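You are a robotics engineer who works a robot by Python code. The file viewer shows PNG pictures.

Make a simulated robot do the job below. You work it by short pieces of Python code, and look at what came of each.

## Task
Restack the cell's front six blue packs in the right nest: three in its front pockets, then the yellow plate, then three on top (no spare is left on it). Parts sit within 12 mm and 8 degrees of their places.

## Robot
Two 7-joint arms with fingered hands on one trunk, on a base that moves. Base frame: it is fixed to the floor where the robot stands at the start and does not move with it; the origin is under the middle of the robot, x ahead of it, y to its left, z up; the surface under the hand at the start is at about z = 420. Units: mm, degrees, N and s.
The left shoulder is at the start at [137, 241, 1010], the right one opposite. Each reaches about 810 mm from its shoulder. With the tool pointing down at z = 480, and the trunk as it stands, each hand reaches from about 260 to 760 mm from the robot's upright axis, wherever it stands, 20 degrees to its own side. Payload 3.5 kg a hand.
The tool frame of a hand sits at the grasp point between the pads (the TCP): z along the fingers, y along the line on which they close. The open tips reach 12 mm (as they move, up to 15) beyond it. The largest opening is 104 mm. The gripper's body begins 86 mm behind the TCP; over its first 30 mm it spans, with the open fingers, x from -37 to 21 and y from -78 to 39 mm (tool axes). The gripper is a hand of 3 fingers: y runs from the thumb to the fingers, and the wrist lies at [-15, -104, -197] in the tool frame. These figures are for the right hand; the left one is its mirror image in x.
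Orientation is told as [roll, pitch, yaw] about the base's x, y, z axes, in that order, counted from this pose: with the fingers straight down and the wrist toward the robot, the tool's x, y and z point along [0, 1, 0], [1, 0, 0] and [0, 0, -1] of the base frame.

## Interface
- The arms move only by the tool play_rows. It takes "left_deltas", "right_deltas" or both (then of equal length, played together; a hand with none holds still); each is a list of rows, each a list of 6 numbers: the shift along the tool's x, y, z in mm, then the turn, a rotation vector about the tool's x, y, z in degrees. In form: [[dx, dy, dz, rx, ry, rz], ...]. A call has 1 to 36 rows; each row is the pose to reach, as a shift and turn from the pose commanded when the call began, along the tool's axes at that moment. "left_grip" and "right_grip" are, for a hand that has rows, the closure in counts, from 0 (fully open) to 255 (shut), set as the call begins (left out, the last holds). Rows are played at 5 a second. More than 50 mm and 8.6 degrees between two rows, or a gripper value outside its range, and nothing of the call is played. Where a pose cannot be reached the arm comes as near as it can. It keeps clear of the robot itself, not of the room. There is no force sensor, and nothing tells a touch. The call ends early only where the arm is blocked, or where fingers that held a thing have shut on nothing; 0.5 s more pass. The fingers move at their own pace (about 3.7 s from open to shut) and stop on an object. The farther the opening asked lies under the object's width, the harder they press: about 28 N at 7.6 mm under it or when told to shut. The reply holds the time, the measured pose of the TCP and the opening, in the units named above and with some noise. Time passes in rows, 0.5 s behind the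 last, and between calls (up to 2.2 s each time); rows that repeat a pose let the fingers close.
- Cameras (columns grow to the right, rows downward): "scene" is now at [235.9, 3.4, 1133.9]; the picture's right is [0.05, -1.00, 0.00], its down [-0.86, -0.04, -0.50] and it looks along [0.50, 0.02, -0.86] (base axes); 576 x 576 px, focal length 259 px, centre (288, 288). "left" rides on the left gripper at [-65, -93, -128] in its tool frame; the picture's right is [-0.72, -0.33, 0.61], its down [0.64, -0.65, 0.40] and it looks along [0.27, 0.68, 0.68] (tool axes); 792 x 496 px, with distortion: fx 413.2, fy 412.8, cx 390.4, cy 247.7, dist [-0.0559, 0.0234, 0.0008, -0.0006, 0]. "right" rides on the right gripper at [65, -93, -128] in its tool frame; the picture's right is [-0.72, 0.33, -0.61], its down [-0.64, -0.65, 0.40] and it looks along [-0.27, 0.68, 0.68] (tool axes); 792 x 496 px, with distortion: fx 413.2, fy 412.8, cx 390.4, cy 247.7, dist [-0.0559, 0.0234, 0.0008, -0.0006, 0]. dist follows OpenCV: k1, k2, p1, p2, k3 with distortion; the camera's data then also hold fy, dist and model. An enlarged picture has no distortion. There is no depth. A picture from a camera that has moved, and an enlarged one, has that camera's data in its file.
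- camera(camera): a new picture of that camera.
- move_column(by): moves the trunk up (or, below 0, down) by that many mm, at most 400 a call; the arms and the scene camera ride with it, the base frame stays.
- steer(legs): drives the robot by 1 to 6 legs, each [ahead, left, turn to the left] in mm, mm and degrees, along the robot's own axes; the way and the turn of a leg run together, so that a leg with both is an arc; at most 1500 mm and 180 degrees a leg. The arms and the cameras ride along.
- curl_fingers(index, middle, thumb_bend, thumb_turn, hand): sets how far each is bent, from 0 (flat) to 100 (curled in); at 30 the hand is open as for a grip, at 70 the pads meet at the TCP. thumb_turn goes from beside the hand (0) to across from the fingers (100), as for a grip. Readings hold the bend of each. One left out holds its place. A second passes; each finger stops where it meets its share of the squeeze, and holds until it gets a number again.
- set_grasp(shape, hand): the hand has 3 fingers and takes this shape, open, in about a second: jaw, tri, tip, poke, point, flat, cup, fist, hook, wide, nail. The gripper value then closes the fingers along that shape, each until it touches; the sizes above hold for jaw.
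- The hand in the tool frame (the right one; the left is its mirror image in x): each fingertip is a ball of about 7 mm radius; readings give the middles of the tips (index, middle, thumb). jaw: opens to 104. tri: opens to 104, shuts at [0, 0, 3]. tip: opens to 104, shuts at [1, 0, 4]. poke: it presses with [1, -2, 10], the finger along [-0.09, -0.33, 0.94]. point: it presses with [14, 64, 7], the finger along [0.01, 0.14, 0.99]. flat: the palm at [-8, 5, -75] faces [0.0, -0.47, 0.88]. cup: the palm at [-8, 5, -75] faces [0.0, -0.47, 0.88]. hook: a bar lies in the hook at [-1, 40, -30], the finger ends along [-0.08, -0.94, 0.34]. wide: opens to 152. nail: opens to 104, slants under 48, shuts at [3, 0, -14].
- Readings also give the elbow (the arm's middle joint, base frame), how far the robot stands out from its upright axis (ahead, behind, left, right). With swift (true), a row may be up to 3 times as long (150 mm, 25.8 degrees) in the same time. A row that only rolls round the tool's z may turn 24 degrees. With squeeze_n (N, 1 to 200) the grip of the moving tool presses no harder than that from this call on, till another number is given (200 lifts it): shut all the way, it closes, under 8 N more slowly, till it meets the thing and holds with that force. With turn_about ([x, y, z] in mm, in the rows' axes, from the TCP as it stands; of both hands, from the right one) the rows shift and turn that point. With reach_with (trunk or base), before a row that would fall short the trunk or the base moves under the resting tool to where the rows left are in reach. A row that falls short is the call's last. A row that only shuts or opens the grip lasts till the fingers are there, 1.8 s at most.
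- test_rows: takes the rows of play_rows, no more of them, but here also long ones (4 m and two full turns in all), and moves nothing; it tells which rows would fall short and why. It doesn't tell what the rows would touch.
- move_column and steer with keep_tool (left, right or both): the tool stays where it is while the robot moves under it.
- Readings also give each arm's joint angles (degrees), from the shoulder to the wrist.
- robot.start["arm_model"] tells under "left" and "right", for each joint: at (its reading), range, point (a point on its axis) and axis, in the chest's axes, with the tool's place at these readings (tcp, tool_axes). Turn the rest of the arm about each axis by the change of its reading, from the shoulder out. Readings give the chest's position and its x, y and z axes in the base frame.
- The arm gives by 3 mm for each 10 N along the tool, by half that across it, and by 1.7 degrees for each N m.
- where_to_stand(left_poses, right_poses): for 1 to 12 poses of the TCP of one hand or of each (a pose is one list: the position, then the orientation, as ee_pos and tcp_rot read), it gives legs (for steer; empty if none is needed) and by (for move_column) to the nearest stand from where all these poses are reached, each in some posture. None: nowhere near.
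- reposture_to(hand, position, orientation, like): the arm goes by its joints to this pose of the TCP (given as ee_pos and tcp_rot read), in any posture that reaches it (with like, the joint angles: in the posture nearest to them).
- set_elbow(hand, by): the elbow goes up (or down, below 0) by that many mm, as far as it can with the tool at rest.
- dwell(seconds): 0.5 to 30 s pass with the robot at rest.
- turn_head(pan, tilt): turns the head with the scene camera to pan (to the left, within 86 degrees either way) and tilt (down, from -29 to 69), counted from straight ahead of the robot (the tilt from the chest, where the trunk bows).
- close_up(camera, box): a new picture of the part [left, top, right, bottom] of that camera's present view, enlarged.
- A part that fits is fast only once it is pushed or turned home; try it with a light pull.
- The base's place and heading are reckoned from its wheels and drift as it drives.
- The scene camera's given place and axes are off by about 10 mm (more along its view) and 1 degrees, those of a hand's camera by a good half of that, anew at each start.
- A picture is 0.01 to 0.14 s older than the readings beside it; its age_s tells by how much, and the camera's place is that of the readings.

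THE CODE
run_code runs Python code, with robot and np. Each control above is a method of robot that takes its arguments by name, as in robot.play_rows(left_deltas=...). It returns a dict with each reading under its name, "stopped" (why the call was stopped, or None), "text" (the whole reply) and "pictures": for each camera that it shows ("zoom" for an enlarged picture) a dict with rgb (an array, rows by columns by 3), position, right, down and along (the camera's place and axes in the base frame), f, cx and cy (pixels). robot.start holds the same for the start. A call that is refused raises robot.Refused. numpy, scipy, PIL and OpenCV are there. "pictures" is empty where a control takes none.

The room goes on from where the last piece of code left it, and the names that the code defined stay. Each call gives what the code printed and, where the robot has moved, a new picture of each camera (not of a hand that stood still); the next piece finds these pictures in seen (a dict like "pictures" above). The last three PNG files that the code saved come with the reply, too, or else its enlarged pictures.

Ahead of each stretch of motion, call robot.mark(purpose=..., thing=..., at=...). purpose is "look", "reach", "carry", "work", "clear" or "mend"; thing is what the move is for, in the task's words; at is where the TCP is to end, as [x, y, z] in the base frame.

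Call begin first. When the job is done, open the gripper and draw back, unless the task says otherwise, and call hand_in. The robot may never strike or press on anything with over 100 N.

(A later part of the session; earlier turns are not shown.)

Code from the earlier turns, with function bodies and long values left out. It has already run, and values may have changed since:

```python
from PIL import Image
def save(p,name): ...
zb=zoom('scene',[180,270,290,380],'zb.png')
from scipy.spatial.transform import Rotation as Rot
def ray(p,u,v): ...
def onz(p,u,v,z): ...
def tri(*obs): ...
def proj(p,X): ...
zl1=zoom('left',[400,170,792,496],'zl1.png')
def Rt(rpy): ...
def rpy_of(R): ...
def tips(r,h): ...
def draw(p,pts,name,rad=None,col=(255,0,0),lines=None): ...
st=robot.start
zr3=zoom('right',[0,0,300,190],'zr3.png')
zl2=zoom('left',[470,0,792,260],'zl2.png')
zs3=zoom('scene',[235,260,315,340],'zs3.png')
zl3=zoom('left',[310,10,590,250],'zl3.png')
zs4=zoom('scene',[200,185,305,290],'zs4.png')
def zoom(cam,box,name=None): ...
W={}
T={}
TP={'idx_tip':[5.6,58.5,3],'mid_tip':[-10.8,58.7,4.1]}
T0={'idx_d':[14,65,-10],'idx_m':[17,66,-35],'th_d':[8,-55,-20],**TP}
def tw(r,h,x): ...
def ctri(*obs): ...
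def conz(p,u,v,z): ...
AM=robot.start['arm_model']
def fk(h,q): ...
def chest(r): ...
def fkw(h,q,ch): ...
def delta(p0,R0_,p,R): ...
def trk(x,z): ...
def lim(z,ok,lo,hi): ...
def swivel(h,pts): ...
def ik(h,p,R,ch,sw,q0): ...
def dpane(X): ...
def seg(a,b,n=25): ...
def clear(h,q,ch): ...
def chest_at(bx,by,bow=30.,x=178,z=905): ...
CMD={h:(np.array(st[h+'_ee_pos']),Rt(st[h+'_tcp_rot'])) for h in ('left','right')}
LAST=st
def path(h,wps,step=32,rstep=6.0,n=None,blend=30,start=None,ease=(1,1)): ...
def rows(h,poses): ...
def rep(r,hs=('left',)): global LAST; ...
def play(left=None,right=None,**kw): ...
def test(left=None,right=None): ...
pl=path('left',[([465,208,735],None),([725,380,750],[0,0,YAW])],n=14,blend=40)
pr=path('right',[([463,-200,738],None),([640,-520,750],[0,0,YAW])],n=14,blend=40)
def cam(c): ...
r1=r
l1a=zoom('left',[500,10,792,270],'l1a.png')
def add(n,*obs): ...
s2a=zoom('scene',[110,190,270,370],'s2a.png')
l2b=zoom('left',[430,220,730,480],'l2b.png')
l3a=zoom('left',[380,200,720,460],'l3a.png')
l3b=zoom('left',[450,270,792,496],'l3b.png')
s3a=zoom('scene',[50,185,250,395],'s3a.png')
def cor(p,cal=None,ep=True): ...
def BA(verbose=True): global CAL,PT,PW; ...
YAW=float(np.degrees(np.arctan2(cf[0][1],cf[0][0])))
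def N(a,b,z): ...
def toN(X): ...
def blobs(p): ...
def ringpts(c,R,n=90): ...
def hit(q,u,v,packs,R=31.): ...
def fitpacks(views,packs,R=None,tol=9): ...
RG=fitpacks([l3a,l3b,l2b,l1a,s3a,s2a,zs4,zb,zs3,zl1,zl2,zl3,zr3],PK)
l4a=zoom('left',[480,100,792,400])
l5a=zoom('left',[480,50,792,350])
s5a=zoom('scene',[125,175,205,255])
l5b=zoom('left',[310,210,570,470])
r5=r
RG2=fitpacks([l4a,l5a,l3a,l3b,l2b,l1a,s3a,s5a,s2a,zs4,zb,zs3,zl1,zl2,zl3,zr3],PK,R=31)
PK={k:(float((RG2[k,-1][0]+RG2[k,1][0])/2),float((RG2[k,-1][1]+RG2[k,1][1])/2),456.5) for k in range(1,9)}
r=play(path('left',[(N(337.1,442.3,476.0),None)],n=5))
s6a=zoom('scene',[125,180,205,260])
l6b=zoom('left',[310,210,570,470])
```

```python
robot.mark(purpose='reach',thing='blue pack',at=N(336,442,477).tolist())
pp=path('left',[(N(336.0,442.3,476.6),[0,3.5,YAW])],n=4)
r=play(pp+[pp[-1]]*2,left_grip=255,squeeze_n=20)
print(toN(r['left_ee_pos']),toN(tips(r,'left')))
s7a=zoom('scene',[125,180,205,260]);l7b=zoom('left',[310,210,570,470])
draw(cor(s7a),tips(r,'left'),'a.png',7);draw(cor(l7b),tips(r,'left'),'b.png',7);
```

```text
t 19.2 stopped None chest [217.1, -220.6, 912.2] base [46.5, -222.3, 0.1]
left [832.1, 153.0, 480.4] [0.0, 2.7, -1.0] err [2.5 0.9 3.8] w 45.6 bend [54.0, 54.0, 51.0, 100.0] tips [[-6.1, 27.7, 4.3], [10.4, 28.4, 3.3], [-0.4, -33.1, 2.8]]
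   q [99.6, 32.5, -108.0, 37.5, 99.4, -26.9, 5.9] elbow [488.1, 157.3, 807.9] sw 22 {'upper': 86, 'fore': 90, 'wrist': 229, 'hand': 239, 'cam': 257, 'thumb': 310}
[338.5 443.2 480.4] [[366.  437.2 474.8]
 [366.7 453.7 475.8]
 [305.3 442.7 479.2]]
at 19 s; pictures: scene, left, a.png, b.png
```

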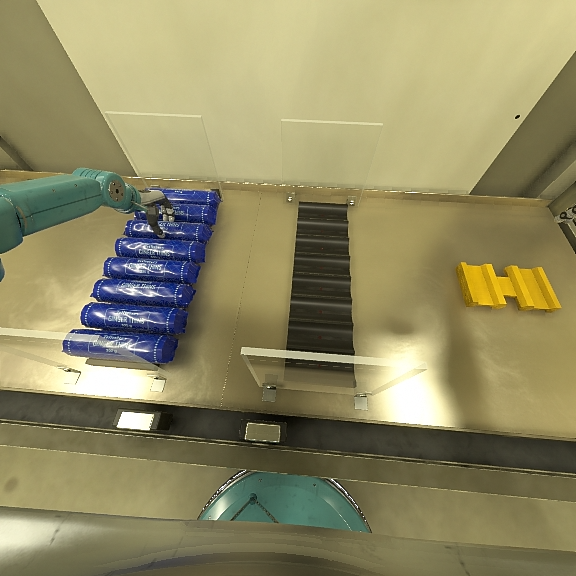

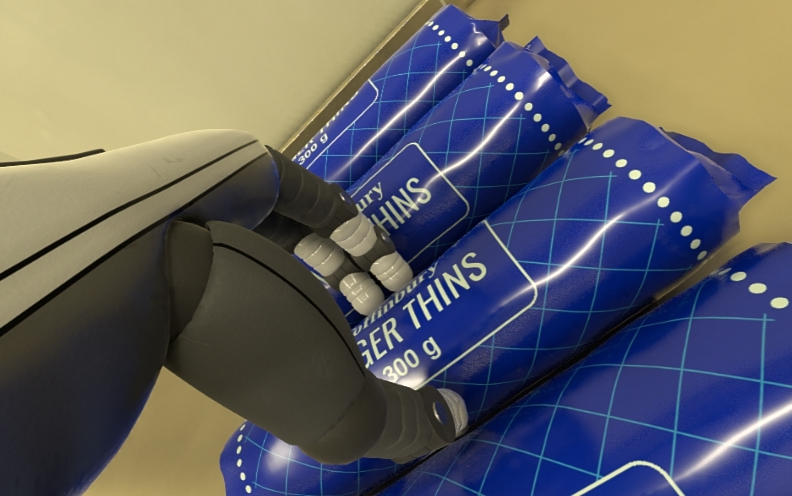

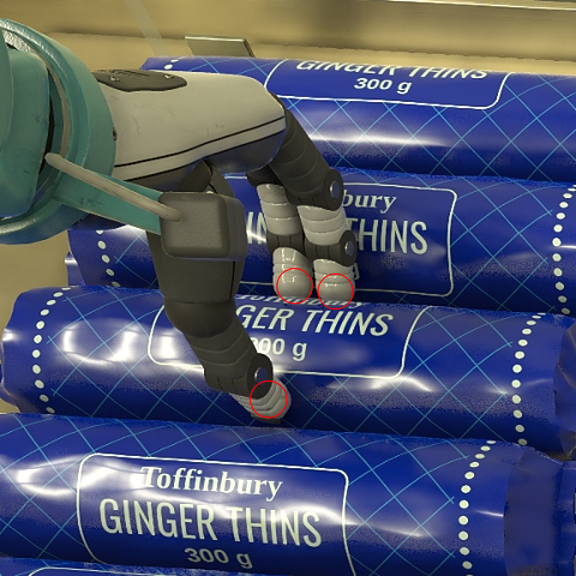

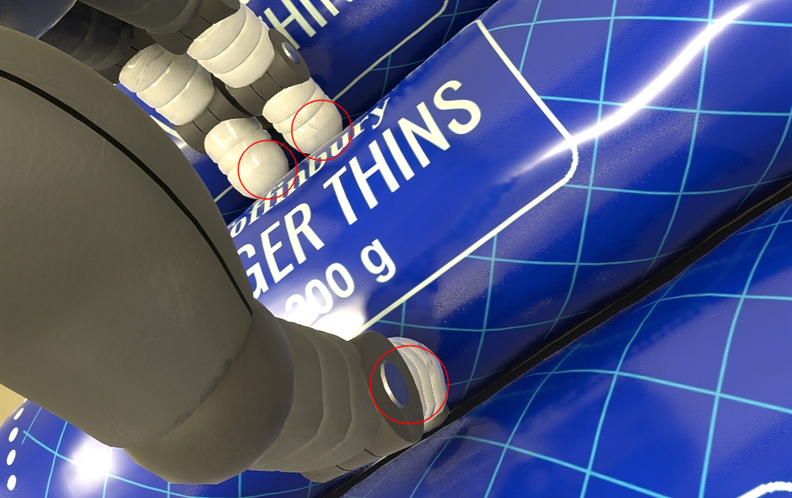

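```python
robot.mark(purpose='carry',thing='blue pack',at=N(10,0,475).tolist())
r=play(path('left',[(N(337.5,442.3,502),None)],n=5))
print(toN(r['left_ee_pos']),toN(tips(r,'left')))
s8a=zoom('scene',[115,175,225,265],'a.png');l8a=zoom('left',[480,50,792,350])
```

```text
t 20.5 stopped stopped in row 5 (left hand): the held thing left the tool; the commanded pose is now the measured one chest [218.5, -219.4, 911.0] base [46.4, -222.3, 0.1]
left [831.6, 151.4, 501.4] [-0.1, 3.5, -1.1] err [ 0.5 -0.7 -0.6] w 28.0 bend [60.0, 59.0, 58.0, 100.0] tips [[-6.3, 18.6, 4.0], [10.9, 21.3, 4.1], [0.7, -21.8, 3.2]]
   q [104.6, 34.6, -113.2, 43.0, 99.5, -28.1, 10.2] elbow [489.3, 168.5, 830.3] sw 26 {'upper': 105, 'fore': 109, 'wrist': 234, 'hand': 244, 'cam': 260, 'thumb': 311}
time_s: 20.5
left_ee_pos: [831.6, 151.4, 501.4]
left_tcp_rot: [-0.1, 3.5, -1.1]
left_width: 28.0
left_shape: jaw
left_bend: [60.0, 59.0, 58.0, 100.0]
left_fingertips: [[-6.3, 18.6, 4.0], [10.9, 21.3, 4.1], [0.7, -21.8, 3.2]]
left_joint angles: [104.6, 34.6, -113.2, 43.0, 99.5, -28.1, 10.2]
left_elbow: [489.3, 168.5, 830.3]
right_ee_pos: [690.0, -740.4, 646.2]
right_tcp_rot: [0.1, 0.1, -1.3]
right_width: 103.6
right_shape: jaw
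right_bend: [30.0, 30.0, 30.0, 97.0]
right_fingertips: [[5.6, 58.5, 2.6], [-10.4, 58.5, 4.2], [0.4, -58.5, 2.3]]
right_joint angles: [56.4, 73.1, -24.1, 87.3, 71.1, -58.0, 6.5]
right_elbow: [305.5, -744.6, 826.0]
left joints allow a turn about the tool's z of: [0.0, 0.0]
trunk travel left (down, up): [-6.0, 748.0]
robot x, y, heading: [46.4, -222.3, 0.1]
stands out: [841.0, 240.0, 463.0, 601.0]
chest position: [218.5, -219.4, 911.0]
chest axes: [[0.885, -0.0006, -0.4656], [0.0006, 1.0, 0.0], [0.4656, -0.0003, 0.885]]
head pan, tilt: [2.6, 59.7]
stopped in row 5 (left hand): the held thing left the tool; the commanded pose is now the measured one
[338.1 441.6 501.4] [[356.4 435.4 496.3]
 [359.  452.6 496. ]
 [316.1 442.3 499.5]]
at 21 s; pictures: scene, left, a.png
```

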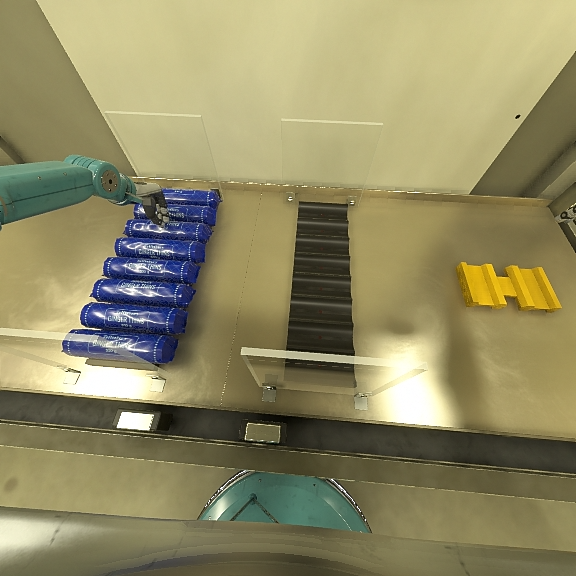

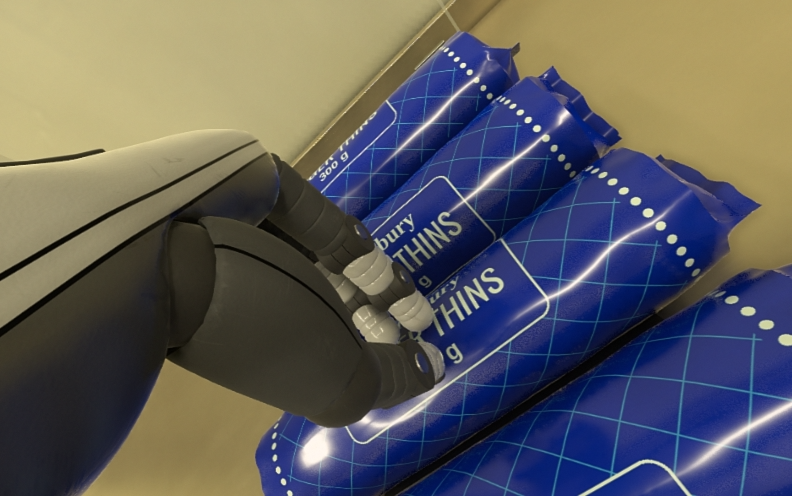

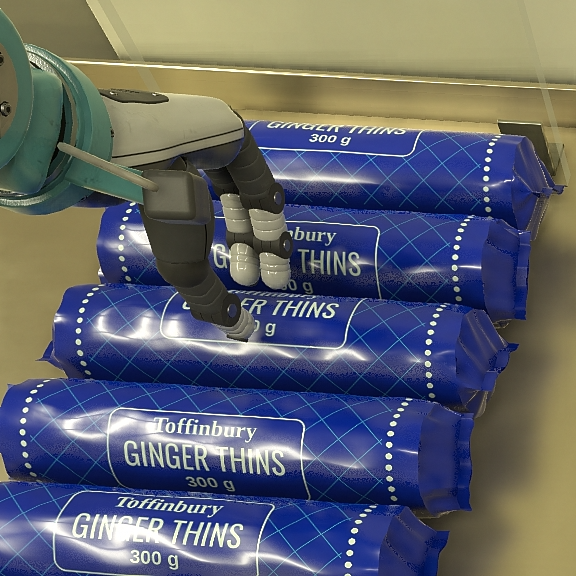

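```python
CMD['left']=(np.array(r['left_ee_pos']),Rt(r['left_tcp_rot']))
print(fitpacks([s8a,l8a],PK,R=31).keys())
def sim(h,poses,sw=None,show=True):
    q=np.array(LAST[h+'_joint angles']);ch=chest(LAST)
    if sw is None: sw=swivel(h,fkw(h,q,ch)[2])
    out=[]
    for p,R in poses:
        q,e,es=ik(h,p,R,ch,sw,q);out.append(list(clear(h,q,ch).values())+[-e])
    print('min clear',np.min(out,0),'q end',q.round())
    return q
pp=path('left',[(N(300,510,518),[0,-3,4]),(N(270.5,596,512),[0,-10,9],18),(N(270.5,596,470),None)],step=30)
sim('left',pp)
if test(pp):
    robot.mark(purpose='mend',thing='blue pack',at=N(270.5,596,470).tolist())
    r=play(pp,left_grip=240)
    print(toN(r['left_ee_pos']),toN(tips(r,'left')))
    s9a=zoom('scene',[30,150,190,310],'a.png')
```

```text
(4, -1) 7 1 [202.4 352.9 456.2  31. ] [1.8 1.5 2.7 0.1] 0.05
(5, -1) 13 2 [268.3 350.4 458.9  31. ] [0.6 0.2 0.4 0.1] 0.15
(5, 1) 9 1 [270.2 540.  456.5  31. ] [2.  2.3 2.6 0.1] 0.09
(6, -1) 19 2 [336.1 348.1 458.5  31. ] [0.5 0.1 0.3 0.1] 0.11
(6, 1) 9 1 [337.1 537.3 456.4  31. ] [2.2 2.2 2.5 0.1] 0.06
(7, -1) 16 2 [401.5 350.1 458.4  31. ] [0.5 0.1 0.3 0.1] 0.1
(7, 1) 4 1 [403.8 539.4 456.   31. ] [2.5 2.2 2.5 0.1] 0.05
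(8, -1) 14 2 [470.  349.2 458.2  31. ] [0.6 0.1 0.4 0.1] 0.08
dict_keys([(4, -1), (5, -1), (5, 1), (6, -1), (6, 1), (7, -1), (7, 1), (8, -1)])
min clear [ 81.  32. 120. 130. 175. 235.  -0.] q end [  90.   56. -101.   52.   74.   -8.   28.]
every row is in reach
left fingertips at the last pose, as now bent (base frame): [[775.0, 302.0, 466.0], [775.0, 320.0, 468.0], [755.0, 305.0, 465.0]]
t 23.8 stopped None chest [218.6, -219.4, 911.0] base [46.4, -222.3, 0.1]
left [768.8, 306.1, 469.0] [0.1, -10.1, 8.9] err [ 1.5 -1.1 -1. ] w 6.0 bend [68.0, 68.0, 68.0, 100.0] tips [[-6.1, 9.8, 4.6], [10.8, 10.4, 4.2], [0.0, -11.4, 3.0]]
   q [96.8, 53.9, -115.8, 51.7, 66.7, -2.8, 44.0] elbow [416.4, 250.8, 820.2] sw 36 {'upper': 90, 'fore': 44, 'wrist': 121, 'hand': 131, 'cam': 176, 'thumb': 236}
[272.  594.9 469. ] [[283.3 590.8 466.2]
 [280.9 607.5 466.7]
 [261.4 593.1 464. ]]
at 24 s; pictures: scene, left, a.png
```

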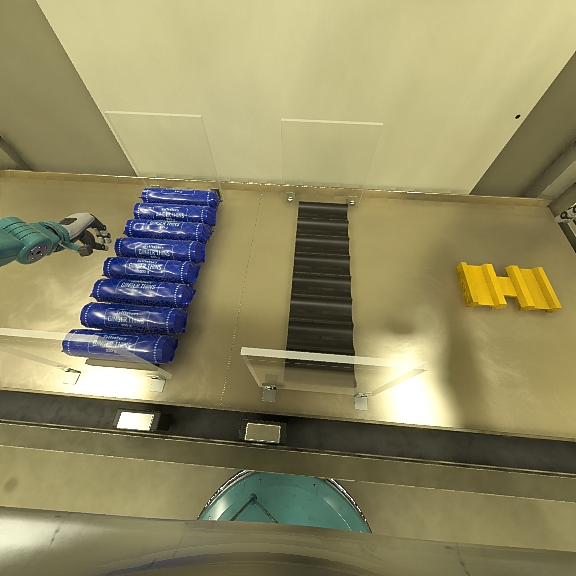

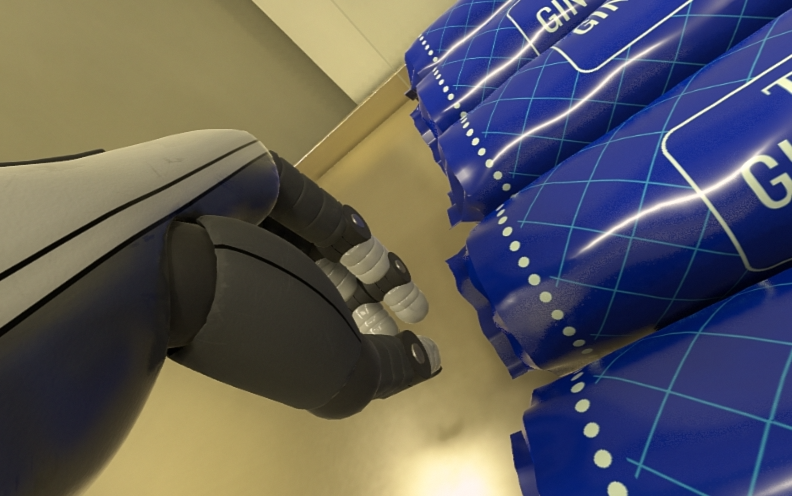

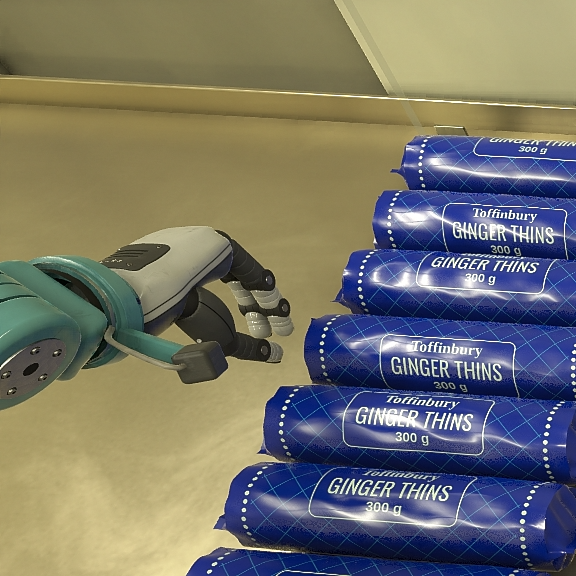

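```python
r9=r
pp=path('left',[(N(268.5,418,470),[0,-4,9])],step=18)
sim('left',pp)
if test(pp):
    robot.mark(purpose='work',thing='blue pack',at=N(268.5,418,470).tolist())
    r=play(pp)
    print(toN(r['left_ee_pos']),toN(tips(r,'left')))
    s10a=zoom('scene',[110,180,290,330],'a.png');l10a=zoom('left',[420,0,792,400])
```

```text
min clear [ 93.  46. 120. 130. 176. 235.  -0.] q end [ 111.   44. -130.   79.   28.  -30.  100.]
every row is in reach
left fingertips at the last pose, as now bent (base frame): [[773.0, 125.0, 467.0], [770.0, 142.0, 467.0], [751.0, 128.0, 466.0]]
t 26.8 stopped None chest [218.6, -219.4, 910.9] base [46.4, -222.3, 0.1]
left [760.4, 128.8, 472.0] [0.2, -3.9, 9.1] err [-1.2 -0.5  2. ] w 6.0 bend [67.0, 68.0, 67.0, 100.0] tips [[-6.0, 11.3, 3.3], [10.8, 10.4, 4.2], [0.0, -11.4, 3.0]]
   q [85.5, 50.2, -87.5, 79.1, 30.2, -39.9, 68.9] elbow [418.1, 235.9, 787.2] sw 6 {'upper': 59, 'fore': 32, 'wrist': 137, 'hand': 147, 'cam': 186, 'thumb': 238}
[267.4 417.5 472. ] [[279.7 413.7 469.5]
 [275.9 430.1 468.6]
 [256.4 415.5 468.2]]
at 27 s; pictures: scene, left, a.png
```

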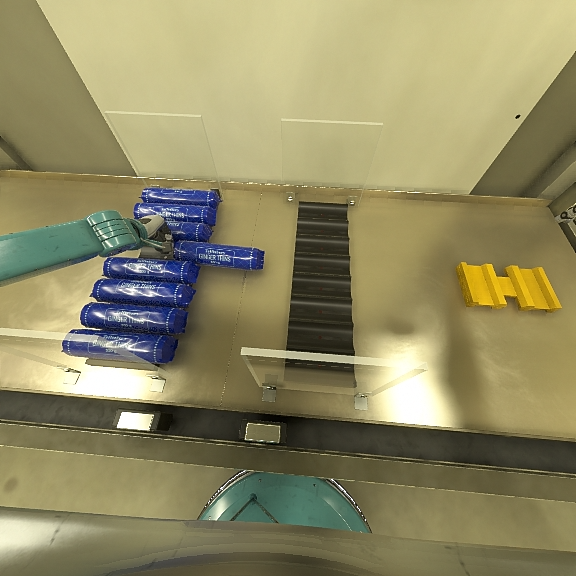

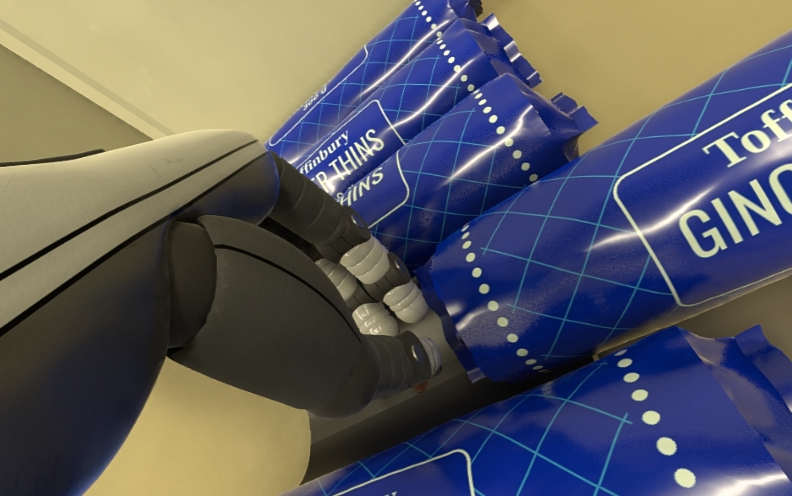

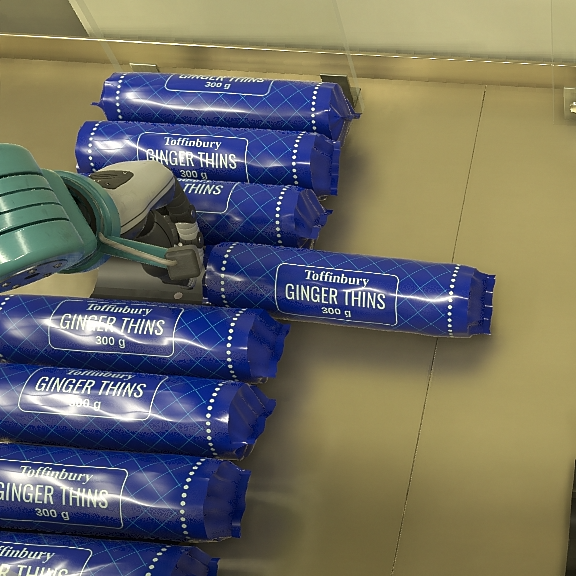

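```python
r10=r;ppD=pp
PK[5]=(270,288,452)
RG3=fitpacks([s10a,l10a],PK,R=31,tol=14)
def mn(h,q,poses,ch,k=0.,qref=None,w=None,sub=4):
    q=np.array(q,float);out=[];w=np.ones(7) if w is None else w
    p0,R0_,_,_=fkw(h,q,ch)
    for p,R in poses:
        for it in range(sub+2):
            pp_,RR,pts,ax=fkw(h,q,ch);J=np.vstack([np.cross(ax,pp_-pts).T/1000,ax.T])
            e=np.concatenate([(p-pp_)/1000,Rot.from_matrix(R@RR.T).as_rotvec()])/max(1,sub-it)
            Jp=(np.linalg.pinv(J*w)*w[:,None]);dq=Jp@e
            if k and it<sub: dq+=(np.eye(7)-Jp@J)@(k/sub*np.radians(qref-q))
            q=q+np.degrees(dq)
        out.append(q.copy())
    return out
print(mn('left',st['left_joint angles'],pl,chest(st))[-1],r1['left_joint angles'])
print(mn('right',st['right_joint angles'],pr,chest(st))[-1],r1['right_joint angles'])
print(mn('left',r9['left_joint angles'],ppD,chest(r9))[-1],r10['left_joint angles'])
ppC=path('left',[(N(300,510,518),[0,-3,4]),(N(270.5,596,512),[0,-10,9],18),(N(270.5,596,470),None)],step=30,start=(np.array([831.6,151.4,501.4]),Rt([-.1,3.5,-1.1])))
print(mn('left',[104.6,34.6,-113.2,43.0,99.5,-28.1,10.2],ppC,chest(r9))[-1],r9['left_joint angles'])
s10b=zoom('scene',[50,170,190,310])
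p,R,pts,ax=fkw('left',r['left_joint angles'],chest(r));q_=cor(s10b)
im=draw(q_,[pts[5]],None,58);q_['rgb']=im;im=draw(q_,seg(pts[4],pts[5],5),None,45,(0,255,0));q_['rgb']=im
draw(q_,[tw(r,'left',[70,-104,-139])],'a.png',28,(255,255,0));
```

```text
(1, -1) 4 1 [  1.4 352.5 456.4  31. ] [1.2 1.6 2.9 0.1] 0.04
(2, -1) 10 1 [ 68.6 347.  456.2  31. ] [1.2 1.6 2.9 0.1] 0.09
(3, -1) 11 1 [136.3 349.3 456.1  31. ] [1.5 1.5 2.8 0.1] 0.12
(4, -1) 12 2 [204.1 354.4 453.9  31. ] [0.9 0.7 1.2 0.1] 0.09
(4, 1) 1 1 [202.9 541.7 456.5  31. ] [4.  4.4 3.  0.1] 0.0
(5, -1) 9 1 [262.5 189.3 451.1  31. ] [2.5 0.8 3.1 0.1] 0.23
(5, 1) 11 2 [264.2 373.8 462.8  31. ] [0.8 0.5 1.  0.1] 0.07
(6, -1) 14 2 [336.9 349.1 457.   31. ] [0.6 0.2 0.5 0.1] 0.06
(7, -1) 15 2 [400.2 349.3 460.6  31. ] [0.7 0.2 0.4 0.1] 0.09
(7, 1) 7 1 [404.5 539.6 456.4  31. ] [2.4 2.2 2.4 0.1] 0.14
(8, -1) 10 2 [470.8 349.6 458.2  31. ] [0.8 0.2 0.5 0.1] 0.08
(8, 1) 8 1 [471.9 538.4 456.6  31. ] [2.6 2.1 2.3 0.1] 0.06
[ 67.5  21.    0.6  67.9  21.4 -81.   -9.5] [67.1, 22.7, -2.4, 68.8, 23.8, -80.8, -7.2]
[ 55.   41.    6.6  74.1  40.7 -81.1 -14.3] [55.2, 41.9, 5.7, 73.6, 41.8, -80.8, -14.0]
[ 86.1  50.2 -88.6  78.9  30.2 -39.3  69.7] [85.5, 50.2, -87.5, 79.1, 30.2, -39.9, 68.9]
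[  98.1   54.  -118.    52.4   61.2   -2.6   50.9] [96.8, 53.9, -115.8, 51.7, 66.7, -2.8, 44.0]
at 27 s; pictures: a.png
```

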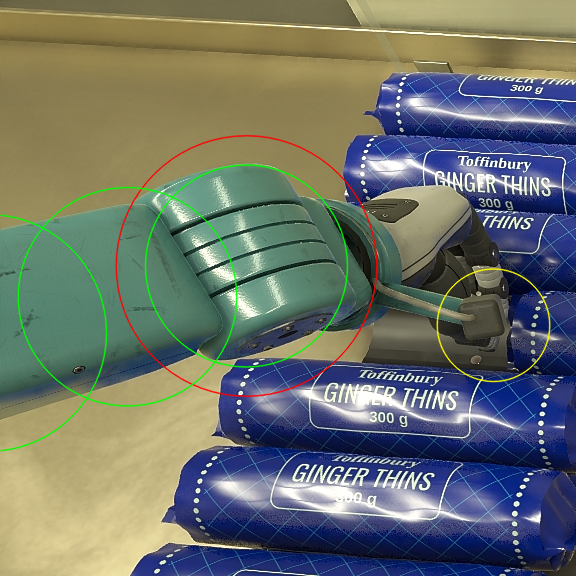

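```python
def sim(h,poses,q=None,show=True):
    ch=chest(LAST);qs=mn(h,LAST[h+'_joint angles'] if q is None else q,poses,ch)
    out=[list(clear(h,x,ch).values()) for x in qs];rg=np.array(AM[h]['range']);Q=np.array(qs)
    marg=np.minimum(Q-rg[:,0],rg[:,1]-Q).min(0)
    if show: print('n',len(poses),'min clear',np.min(out,0),'q end',qs[-1].round(),'sw',round(swivel(h,fkw(h,qs[-1],ch)[2])),'margin',marg.round())
    return qs[-1]
def gp(a,b,z,phi,off=13.5,yaw=None,roll=0):
    R=Rt([roll,phi,YAW if yaw is None else yaw]);return N(a,b,z)-R[:,2]*off-R[:,0]*1.5,R
g,Rg=gp(266,283.5,454,10)
pp=path('left',[(N(268.5,421,522),[0,-2,7],22),(g+[6,0,50],Rg)],step=22)
q=sim('left',pp)
# look ahead
s0=pp[-1];p2=path('left',[(g,Rg)],start=s0);q=sim('left',p2,q)
d,Rd=gp(0.5,0,456.5,33)
p3=path('left',[(g+[0,0,70],None),(d+[35,0,60],Rd),(d,None)],start=p2[-1]);q=sim('left',p3,q)
if test(pp):
    robot.mark(purpose='reach',thing='blue pack',at=g.tolist())
    r=play(pp,left_grip=55)
    print(toN(r['left_ee_pos']),toN(tips(r,'left')))
    s11a=zoom('scene',[150,190,280,320],'a.png');l11a=zoom('left',[480,50,792,400]);l11b=zoom('left',[200,330,460,496])
    PK[5]=(266,283.5,454)
    _=fitpacks([s11a,l11a,l11b,s10a,l10a],PK,R=31,tol=14)
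```

```text
n 12 min clear [ 61  34 137 147 186 239] q end [ 97.  35. -90.  77.  55. -56.  51.] sw -1 margin [ 73.  58.  57.  59. 109.  59. 104.]
n 2 min clear [ 59  62 189 199 220 246] q end [ 92.  33. -91.  71.  51. -50.  52.] sw 0 margin [ 75.  56.  56.  69. 111.  62. 120.]
n 19 min clear [ 36  28  15  25  13 -11] q end [ 86.   2. -97.  89.  54. -83.  90.] sw -17 margin [ 71.  25.  50.  49. 103.  28.  82.]
every row is in reach
left fingertips at the last pose, as now bent (base frame): [[774.0, -13.0, 511.0], [774.0, 4.0, 512.0], [753.0, -6.0, 516.0]]
t 29.4 stopped None chest [217.5, -219.7, 913.3] base [46.4, -222.3, 0.1]
left [765.5, -7.4, 517.2] [0.0, 10.1, -1.2] err [ 1.  -0.7 -0.1] w 82.2 bend [39.0, 39.0, 39.0, 98.0] tips [[-6.0, 47.4, 3.6], [10.7, 47.9, 4.2], [-0.5, -49.1, 3.9]]
   q [97.2, 35.2, -90.2, 76.2, 54.7, -55.6, 51.0] elbow [479.5, 170.3, 813.0] sw 0 {'upper': 85, 'fore': 89, 'wrist': 199, 'hand': 209, 'cam': 226, 'thumb': 252}
[275.4 281.4 517.2] [[321.4 275.5 505.3]
 [321.8 292.2 504.7]
 [226.3 280.9 522. ]]
(1, -1) 4 1 [  1.4 352.5 456.4  31. ] [1.2 1.6 2.9 0.1] 0.04
(2, -1) 15 2 [ 68.4 346.9 456.2  31. ] [1.2 1.5 2.9 0.1] 0.11
(3, -1) 20 2 [136.3 349.2 456.   31. ] [1.5 1.5 2.8 0.1] 0.17
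(4, -1) 22 3 [204.3 354.4 453.7  31. ] [0.8 0.7 1.2 0.1] 0.11
(4, 1) 1 1 [202.9 541.7 456.5  31. ] [4.  4.4 3.  0.1] 0.0
(5, -1) 29 3 [263.  189.3 450.3  31. ] [0.7 0.1 0.6 0.1] 0.39
(5, 1) 19 4 [266.2 375.3 459.7  31. ] [0.8 0.5 0.9 0.1] 0.23
(6, -1) 20 3 [336.9 349.1 456.8  31. ] [0.6 0.2 0.5 0.1] 0.1
(7, -1) 15 2 [400.2 349.3 460.6  31. ] [0.7 0.2 0.4 0.1] 0.09
(7, 1) 7 1 [404.5 539.6 456.4  31. ] [2.4 2.2 2.4 0.1] 0.14
(8, -1) 13 3 [470.7 349.6 458.   31. ] [0.8 0.2 0.5 0.1] 0.1
(8, 1) 8 1 [471.9 538.4 456.6  31. ] [2.6 2.1 2.3 0.1] 0.06
at 29 s; pictures: scene, left, a.png
```

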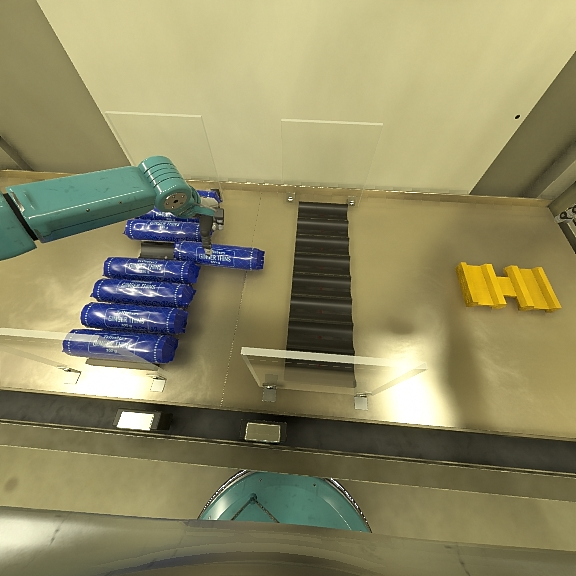

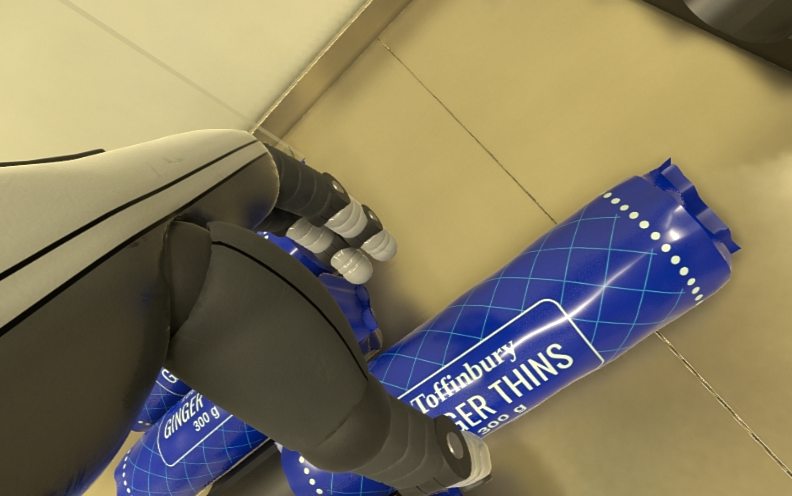

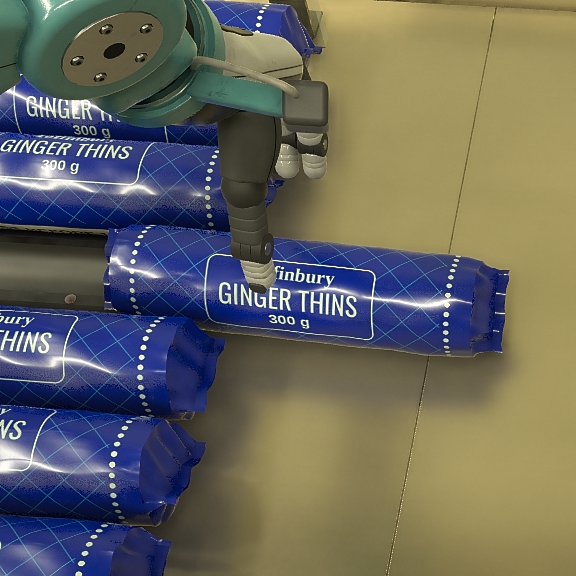

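```python
g,Rg=gp(265,283.8,454.8,10,off=13.5,yaw=YAW-1.3,roll=2)
robot.mark(purpose='reach',thing='blue pack',at=g.tolist())
r=play(path('left',[(g,Rg)],n=5),left_grip=70)
r=play([(g,Rg)],left_grip=255,squeeze_n=20)
print(toN(r['left_ee_pos']),toN(tips(r,'left')))
if 52<r['left_width']<64:
    robot.mark(purpose='carry',thing='blue pack',at=d.tolist())
    r=play(path('left',[(g+[0,-2,22],None)],n=4))
    print(toN(r['left_ee_pos']),toN(tips(r,'left')))
s12a=zoom('scene',[150,190,280,320],'a.png');l12a=zoom('left',[480,50,792,400]);l12b=zoom('left',[160,330,420,496])
```

```text
t 30.8 stopped None chest [219.6, -220.5, 910.3] base [46.4, -222.3, 0.1]
left [756.6, -5.3, 468.3] [1.8, 10.2, -2.4] err [-0.8  1.6  0.3] w 74.1 bend [41.0, 41.0, 42.0, 99.0] tips [[-6.6, 45.5, 4.6], [11.1, 43.9, 4.6], [-0.2, -45.0, 2.3]]
   q [94.0, 32.6, -93.7, 71.7, 51.5, -50.7, 51.8] elbow [479.0, 159.6, 791.7] sw 2 {'upper': 65, 'fore': 68, 'wrist': 190, 'hand': 200, 'cam': 218, 'thumb': 245}
t 32.5 stopped None chest [219.5, -220.5, 910.3] base [46.4, -222.3, 0.1]
left [758.8, -5.8, 470.6] [1.8, 10.2, -2.5] err [1.4 1.1 2.6] w 50.5 bend [50.0, 50.0, 51.0, 100.0] tips [[-6.1, 32.9, 3.8], [11.3, 33.9, 4.0], [0.0, -34.2, 3.3]]
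   q [94.0, 32.6, -93.6, 71.8, 51.5, -50.7, 51.8] elbow [482.3, 159.3, 792.2] sw 2 {'upper': 65, 'fore': 68, 'wrist': 190, 'hand': 200, 'cam': 217, 'thumb': 246}
[268.6 282.9 470.6] [[300.2 276.2 460.8]
 [301.6 293.6 461. ]
 [234.4 283.8 473.4]]
at 33 s; pictures: scene, left, a.png
```

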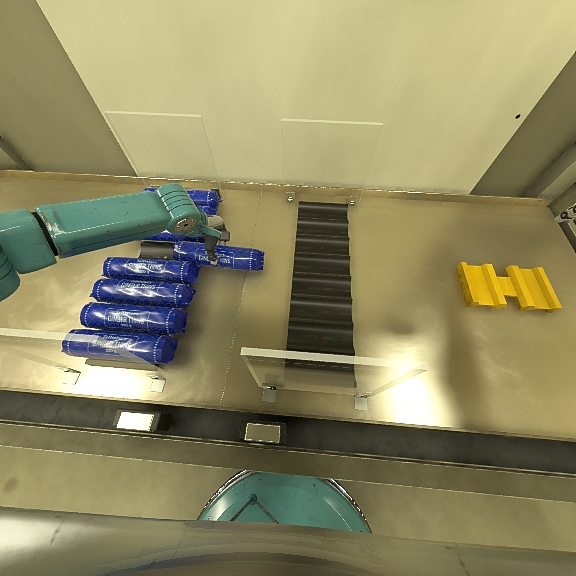

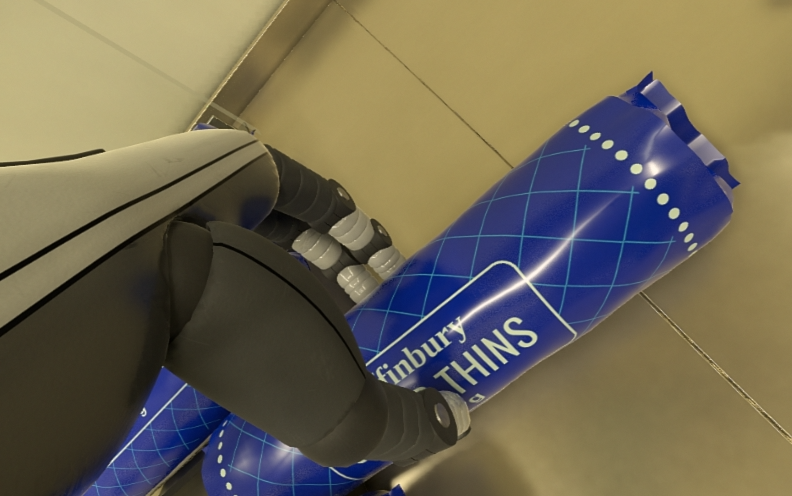

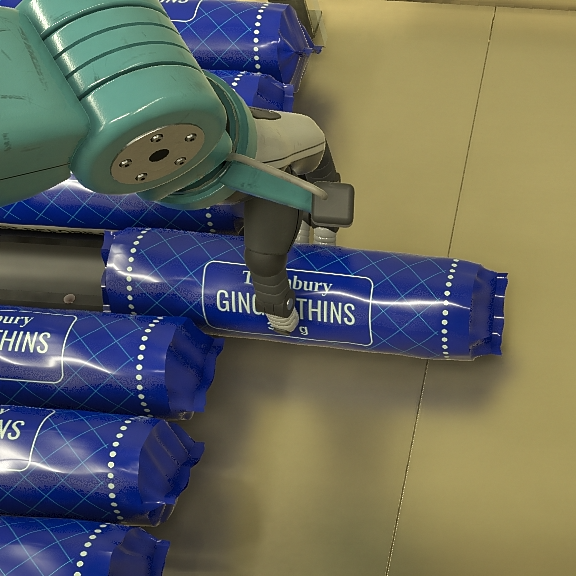

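```python
r12=r
robot.mark(purpose='carry',thing='blue pack',at=d.tolist())
r=play(path('left',[(g+[0,-2,22],None)],n=4))
print(toN(r['left_ee_pos']),toN(tips(r,'left')))
s13a=zoom('scene',[150,190,280,320],'a.png');l13a=zoom('left',[480,50,792,400]);l13b=zoom('left',[160,330,420,496])
```

```text
t 33.9 stopped stopped in row 4 (left hand): the held thing left the tool; the commanded pose is now the measured one chest [219.5, -220.5, 910.3] base [46.4, -222.3, 0.1]
left [757.8, -9.1, 492.6] [1.8, 9.9, -2.4] err [ 0.4 -0.2  2.6] w 22.4 bend [71.0, 65.0, 83.0, 100.0] tips [[-6.0, 8.9, 0.5], [11.0, 14.6, 0.6], [-1.9, -2.2, -2.9]]
   q [95.8, 34.0, -92.6, 75.4, 52.1, -53.9, 52.1] elbow [483.5, 163.0, 799.3] sw 1 {'upper': 74, 'fore': 78, 'wrist': 191, 'hand': 201, 'cam': 216, 'thumb': 246}
time_s: 33.9
left_ee_pos: [757.8, -9.1, 492.6]
left_tcp_rot: [1.8, 9.9, -2.4]
left_width: 22.4
left_shape: jaw
left_bend: [71.0, 65.0, 83.0, 100.0]
left_fingertips: [[-6.0, 8.9, 0.5], [11.0, 14.6, 0.6], [-1.9, -2.2, -2.9]]
left_joint angles: [95.8, 34.0, -92.6, 75.4, 52.1, -53.9, 52.1]
left_elbow: [483.5, 163.0, 799.3]
right_ee_pos: [690.0, -740.4, 646.1]
right_tcp_rot: [0.1, 0.1, -1.3]
right_width: 103.6
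right_shape: jaw
right_bend: [30.0, 30.0, 30.0, 97.0]
right_fingertips: [[5.6, 58.5, 2.6], [-10.4, 58.5, 4.2], [0.4, -58.5, 2.3]]
right_joint angles: [56.4, 73.2, -24.1, 87.3, 71.1, -58.1, 6.5]
right_elbow: [308.9, -747.5, 828.7]
left joints allow a turn about the tool's z of: [70.0, -80.0]
trunk travel left (down, up): [-5.0, 749.0]
robot x, y, heading: [46.4, -222.3, 0.1]
stands out: [769.0, 240.0, 452.0, 602.0]
chest position: [219.5, -220.5, 910.3]
chest axes: [[0.8847, -0.0005, -0.4662], [0.0006, 1.0, 0.0], [0.4662, -0.0003, 0.8847]]
head pan, tilt: [2.6, 59.7]
stopped in row 4 (left hand): the held thing left the tool; the commanded pose is now the measured one
[267.7 279.6 492.6] [[276.2 273.4 490.4]
 [282.3 290.3 489.8]
 [266.  277.6 495.8]]
at 35 s; pictures: scene, left, a.png
```

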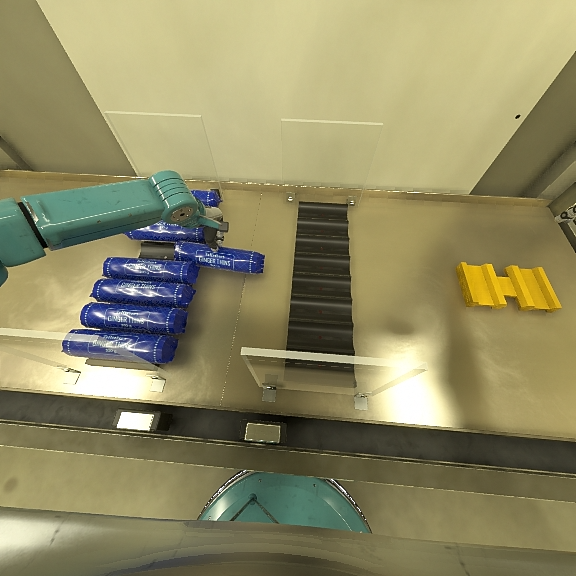

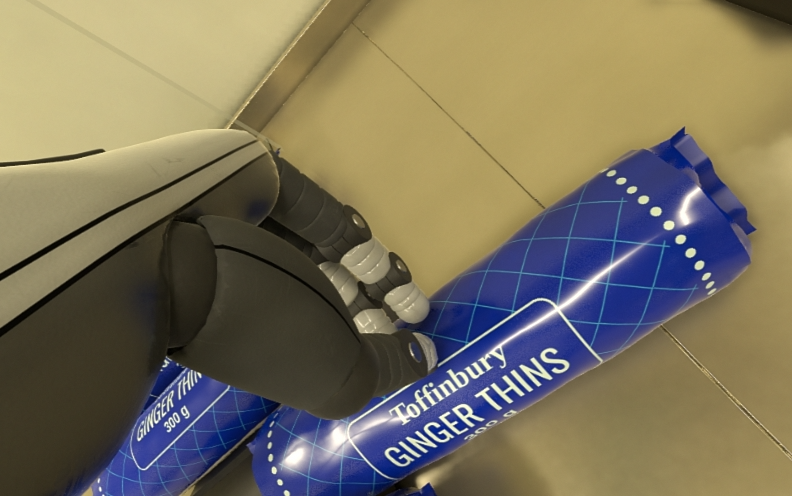

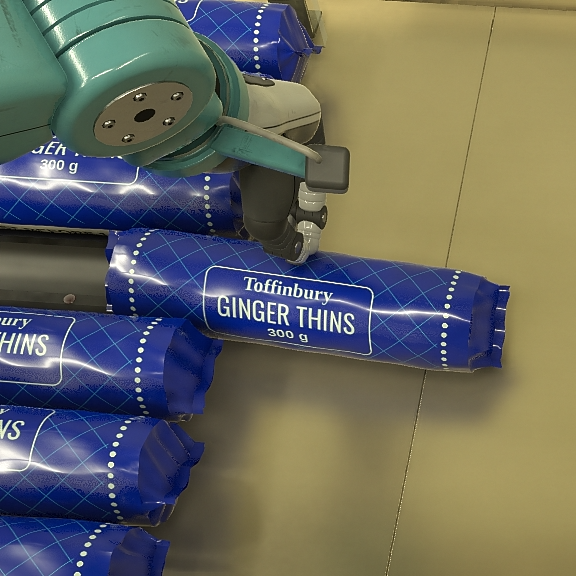

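```python
r13=r
CMD['left']=(np.array(r['left_ee_pos']),Rt(r['left_tcp_rot']))
H=[('hover',[217.7,-219.6,911.9],[829.0,150.4,559.8],[0.1,0.0,-1.1],[115.3,41.9,-119.4,59.4,87.9,-27.4,26.1]),
('pre',[217.5,-219.6,912.0],[831.5,150.9,502.0],[0.1,-0.1,-1.2],[105.5,37.3,-115.4,49.2,91.1,-22.9,19.9]),
('groove',[218.0,-221.0,912.0],[834.1,151.8,481.2],[0.0,-1.0,-1.3],[100.8,34.9,-112.1,43.3,93.8,-20.6,14.3]),
('closed1',[217.1,-220.6,912.2],[832.1,153.0,480.4],[0.0,2.7,-1.0],[99.6,32.5,-108.0,37.5,99.4,-26.9,5.9]),
('slip1',[218.5,-219.4,911.0],[831.6,151.4,501.4],[-0.1,3.5,-1.1],[104.6,34.6,-113.2,43.0,99.5,-28.1,10.2]),
('prepush',[218.6,-219.4,911.0],[768.8,306.1,469.0],[0.1,-10.1,8.9],[96.8,53.9,-115.8,51.7,66.7,-2.8,44.0]),
('push',[218.6,-219.4,910.9],[760.4,128.8,472.0],[0.2,-3.9,9.1],[85.5,50.2,-87.5,79.1,30.2,-39.9,68.9]),
('hov2',[217.5,-219.7,913.3],[765.5,-7.4,517.2],[0.0,10.1,-1.2],[97.2,35.2,-90.2,76.2,54.7,-55.6,51.0]),
('down',[219.6,-220.5,910.3],[756.6,-5.3,468.3],[1.8,10.2,-2.4],[94.0,32.6,-93.7,71.7,51.5,-50.7,51.8]),
('closed2',[219.5,-220.5,910.3],[758.8,-5.8,470.6],[1.8,10.2,-2.5],[94.0,32.6,-93.6,71.8,51.5,-50.7,51.8]),
('slip2',[219.5,-220.5,910.3],[757.8,-9.1,492.6],[1.8,9.9,-2.4],[95.8,34.0,-92.6,75.4,52.1,-53.9,52.1])]
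A_=chest(r)[1]
for n,c,p,e,q in H:
    pp_,R,_,_=fkw('left',q,(np.array(c),A_));print(n,np.array(p)-pp_,np.round(np.array(e)-rpy_of(R),2).tolist())
PK[5]=(262,283.5,454)
for vs in ([s11a,l11a,l11b],[s12a,l12a,l12b],[s13a,l13a,l13b]):
    _=fitpacks(vs,{5:PK[5]},R=31,tol=14)
a=np.hstack([l12a['rgb'],l12b['rgb']]);Image.fromarray(a).save('a.png')
```

```text
hover [-0.9 -1.4  0.5] [0.02, 0.02, 0.01]
pre [ 1.5 -0.5  0.4] [0.02, -0.13, -0.07]
groove [0.7 0.8 1.7] [-0.19, 0.04, 0.06]
closed1 [1.9 0.8 1.3] [0.01, -0.1, 0.04]
slip1 [ 0.2 -0.9  0.9] [-0.07, -0.03, 0.05]
prepush [ 0.9 -1.   1. ] [-0.02, 0.01, 0.06]
push [-0.8 -0.5  1.7] [-0.02, -0.01, 0.08]
hov2 [ 1.9 -1.  -0.4] [-0.05, 0.07, 0.03]
down [-1.6  0.7  0.1] [-0.12, 0.06, -0.03]
closed2 [0.5 1.2 1.8] [0.0, 0.11, -0.05]
slip2 [-0.1  0.1  1.7] [-0.07, -0.21, 0.02]
(5, -1) 19 2 [263.6 189.2 449.9  31. ] [1.3 0.1 0.7 0.1] 0.43
(5, 1) 12 2 [268.7 376.  459.4  31. ] [0.6 0.6 0.7 0.1] 0.34
(5, -1) 20 2 [264.  189.2 451.7  31. ] [1.6 0.2 0.9 0.1] 0.46
(5, 1) 11 2 [269.2 376.8 458.7  31. ] [0.5 0.6 0.6 0.1] 0.5
(5, -1) 17 2 [251.3 188.  449.   31. ] [0.8 0.2 0.8 0.1] 0.66
(5, 1) 13 2 [268.9 376.9 456.1  30.9] [0.8 0.7 0.8 0.1] 0.45
at 35 s; pictures: a.png
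```

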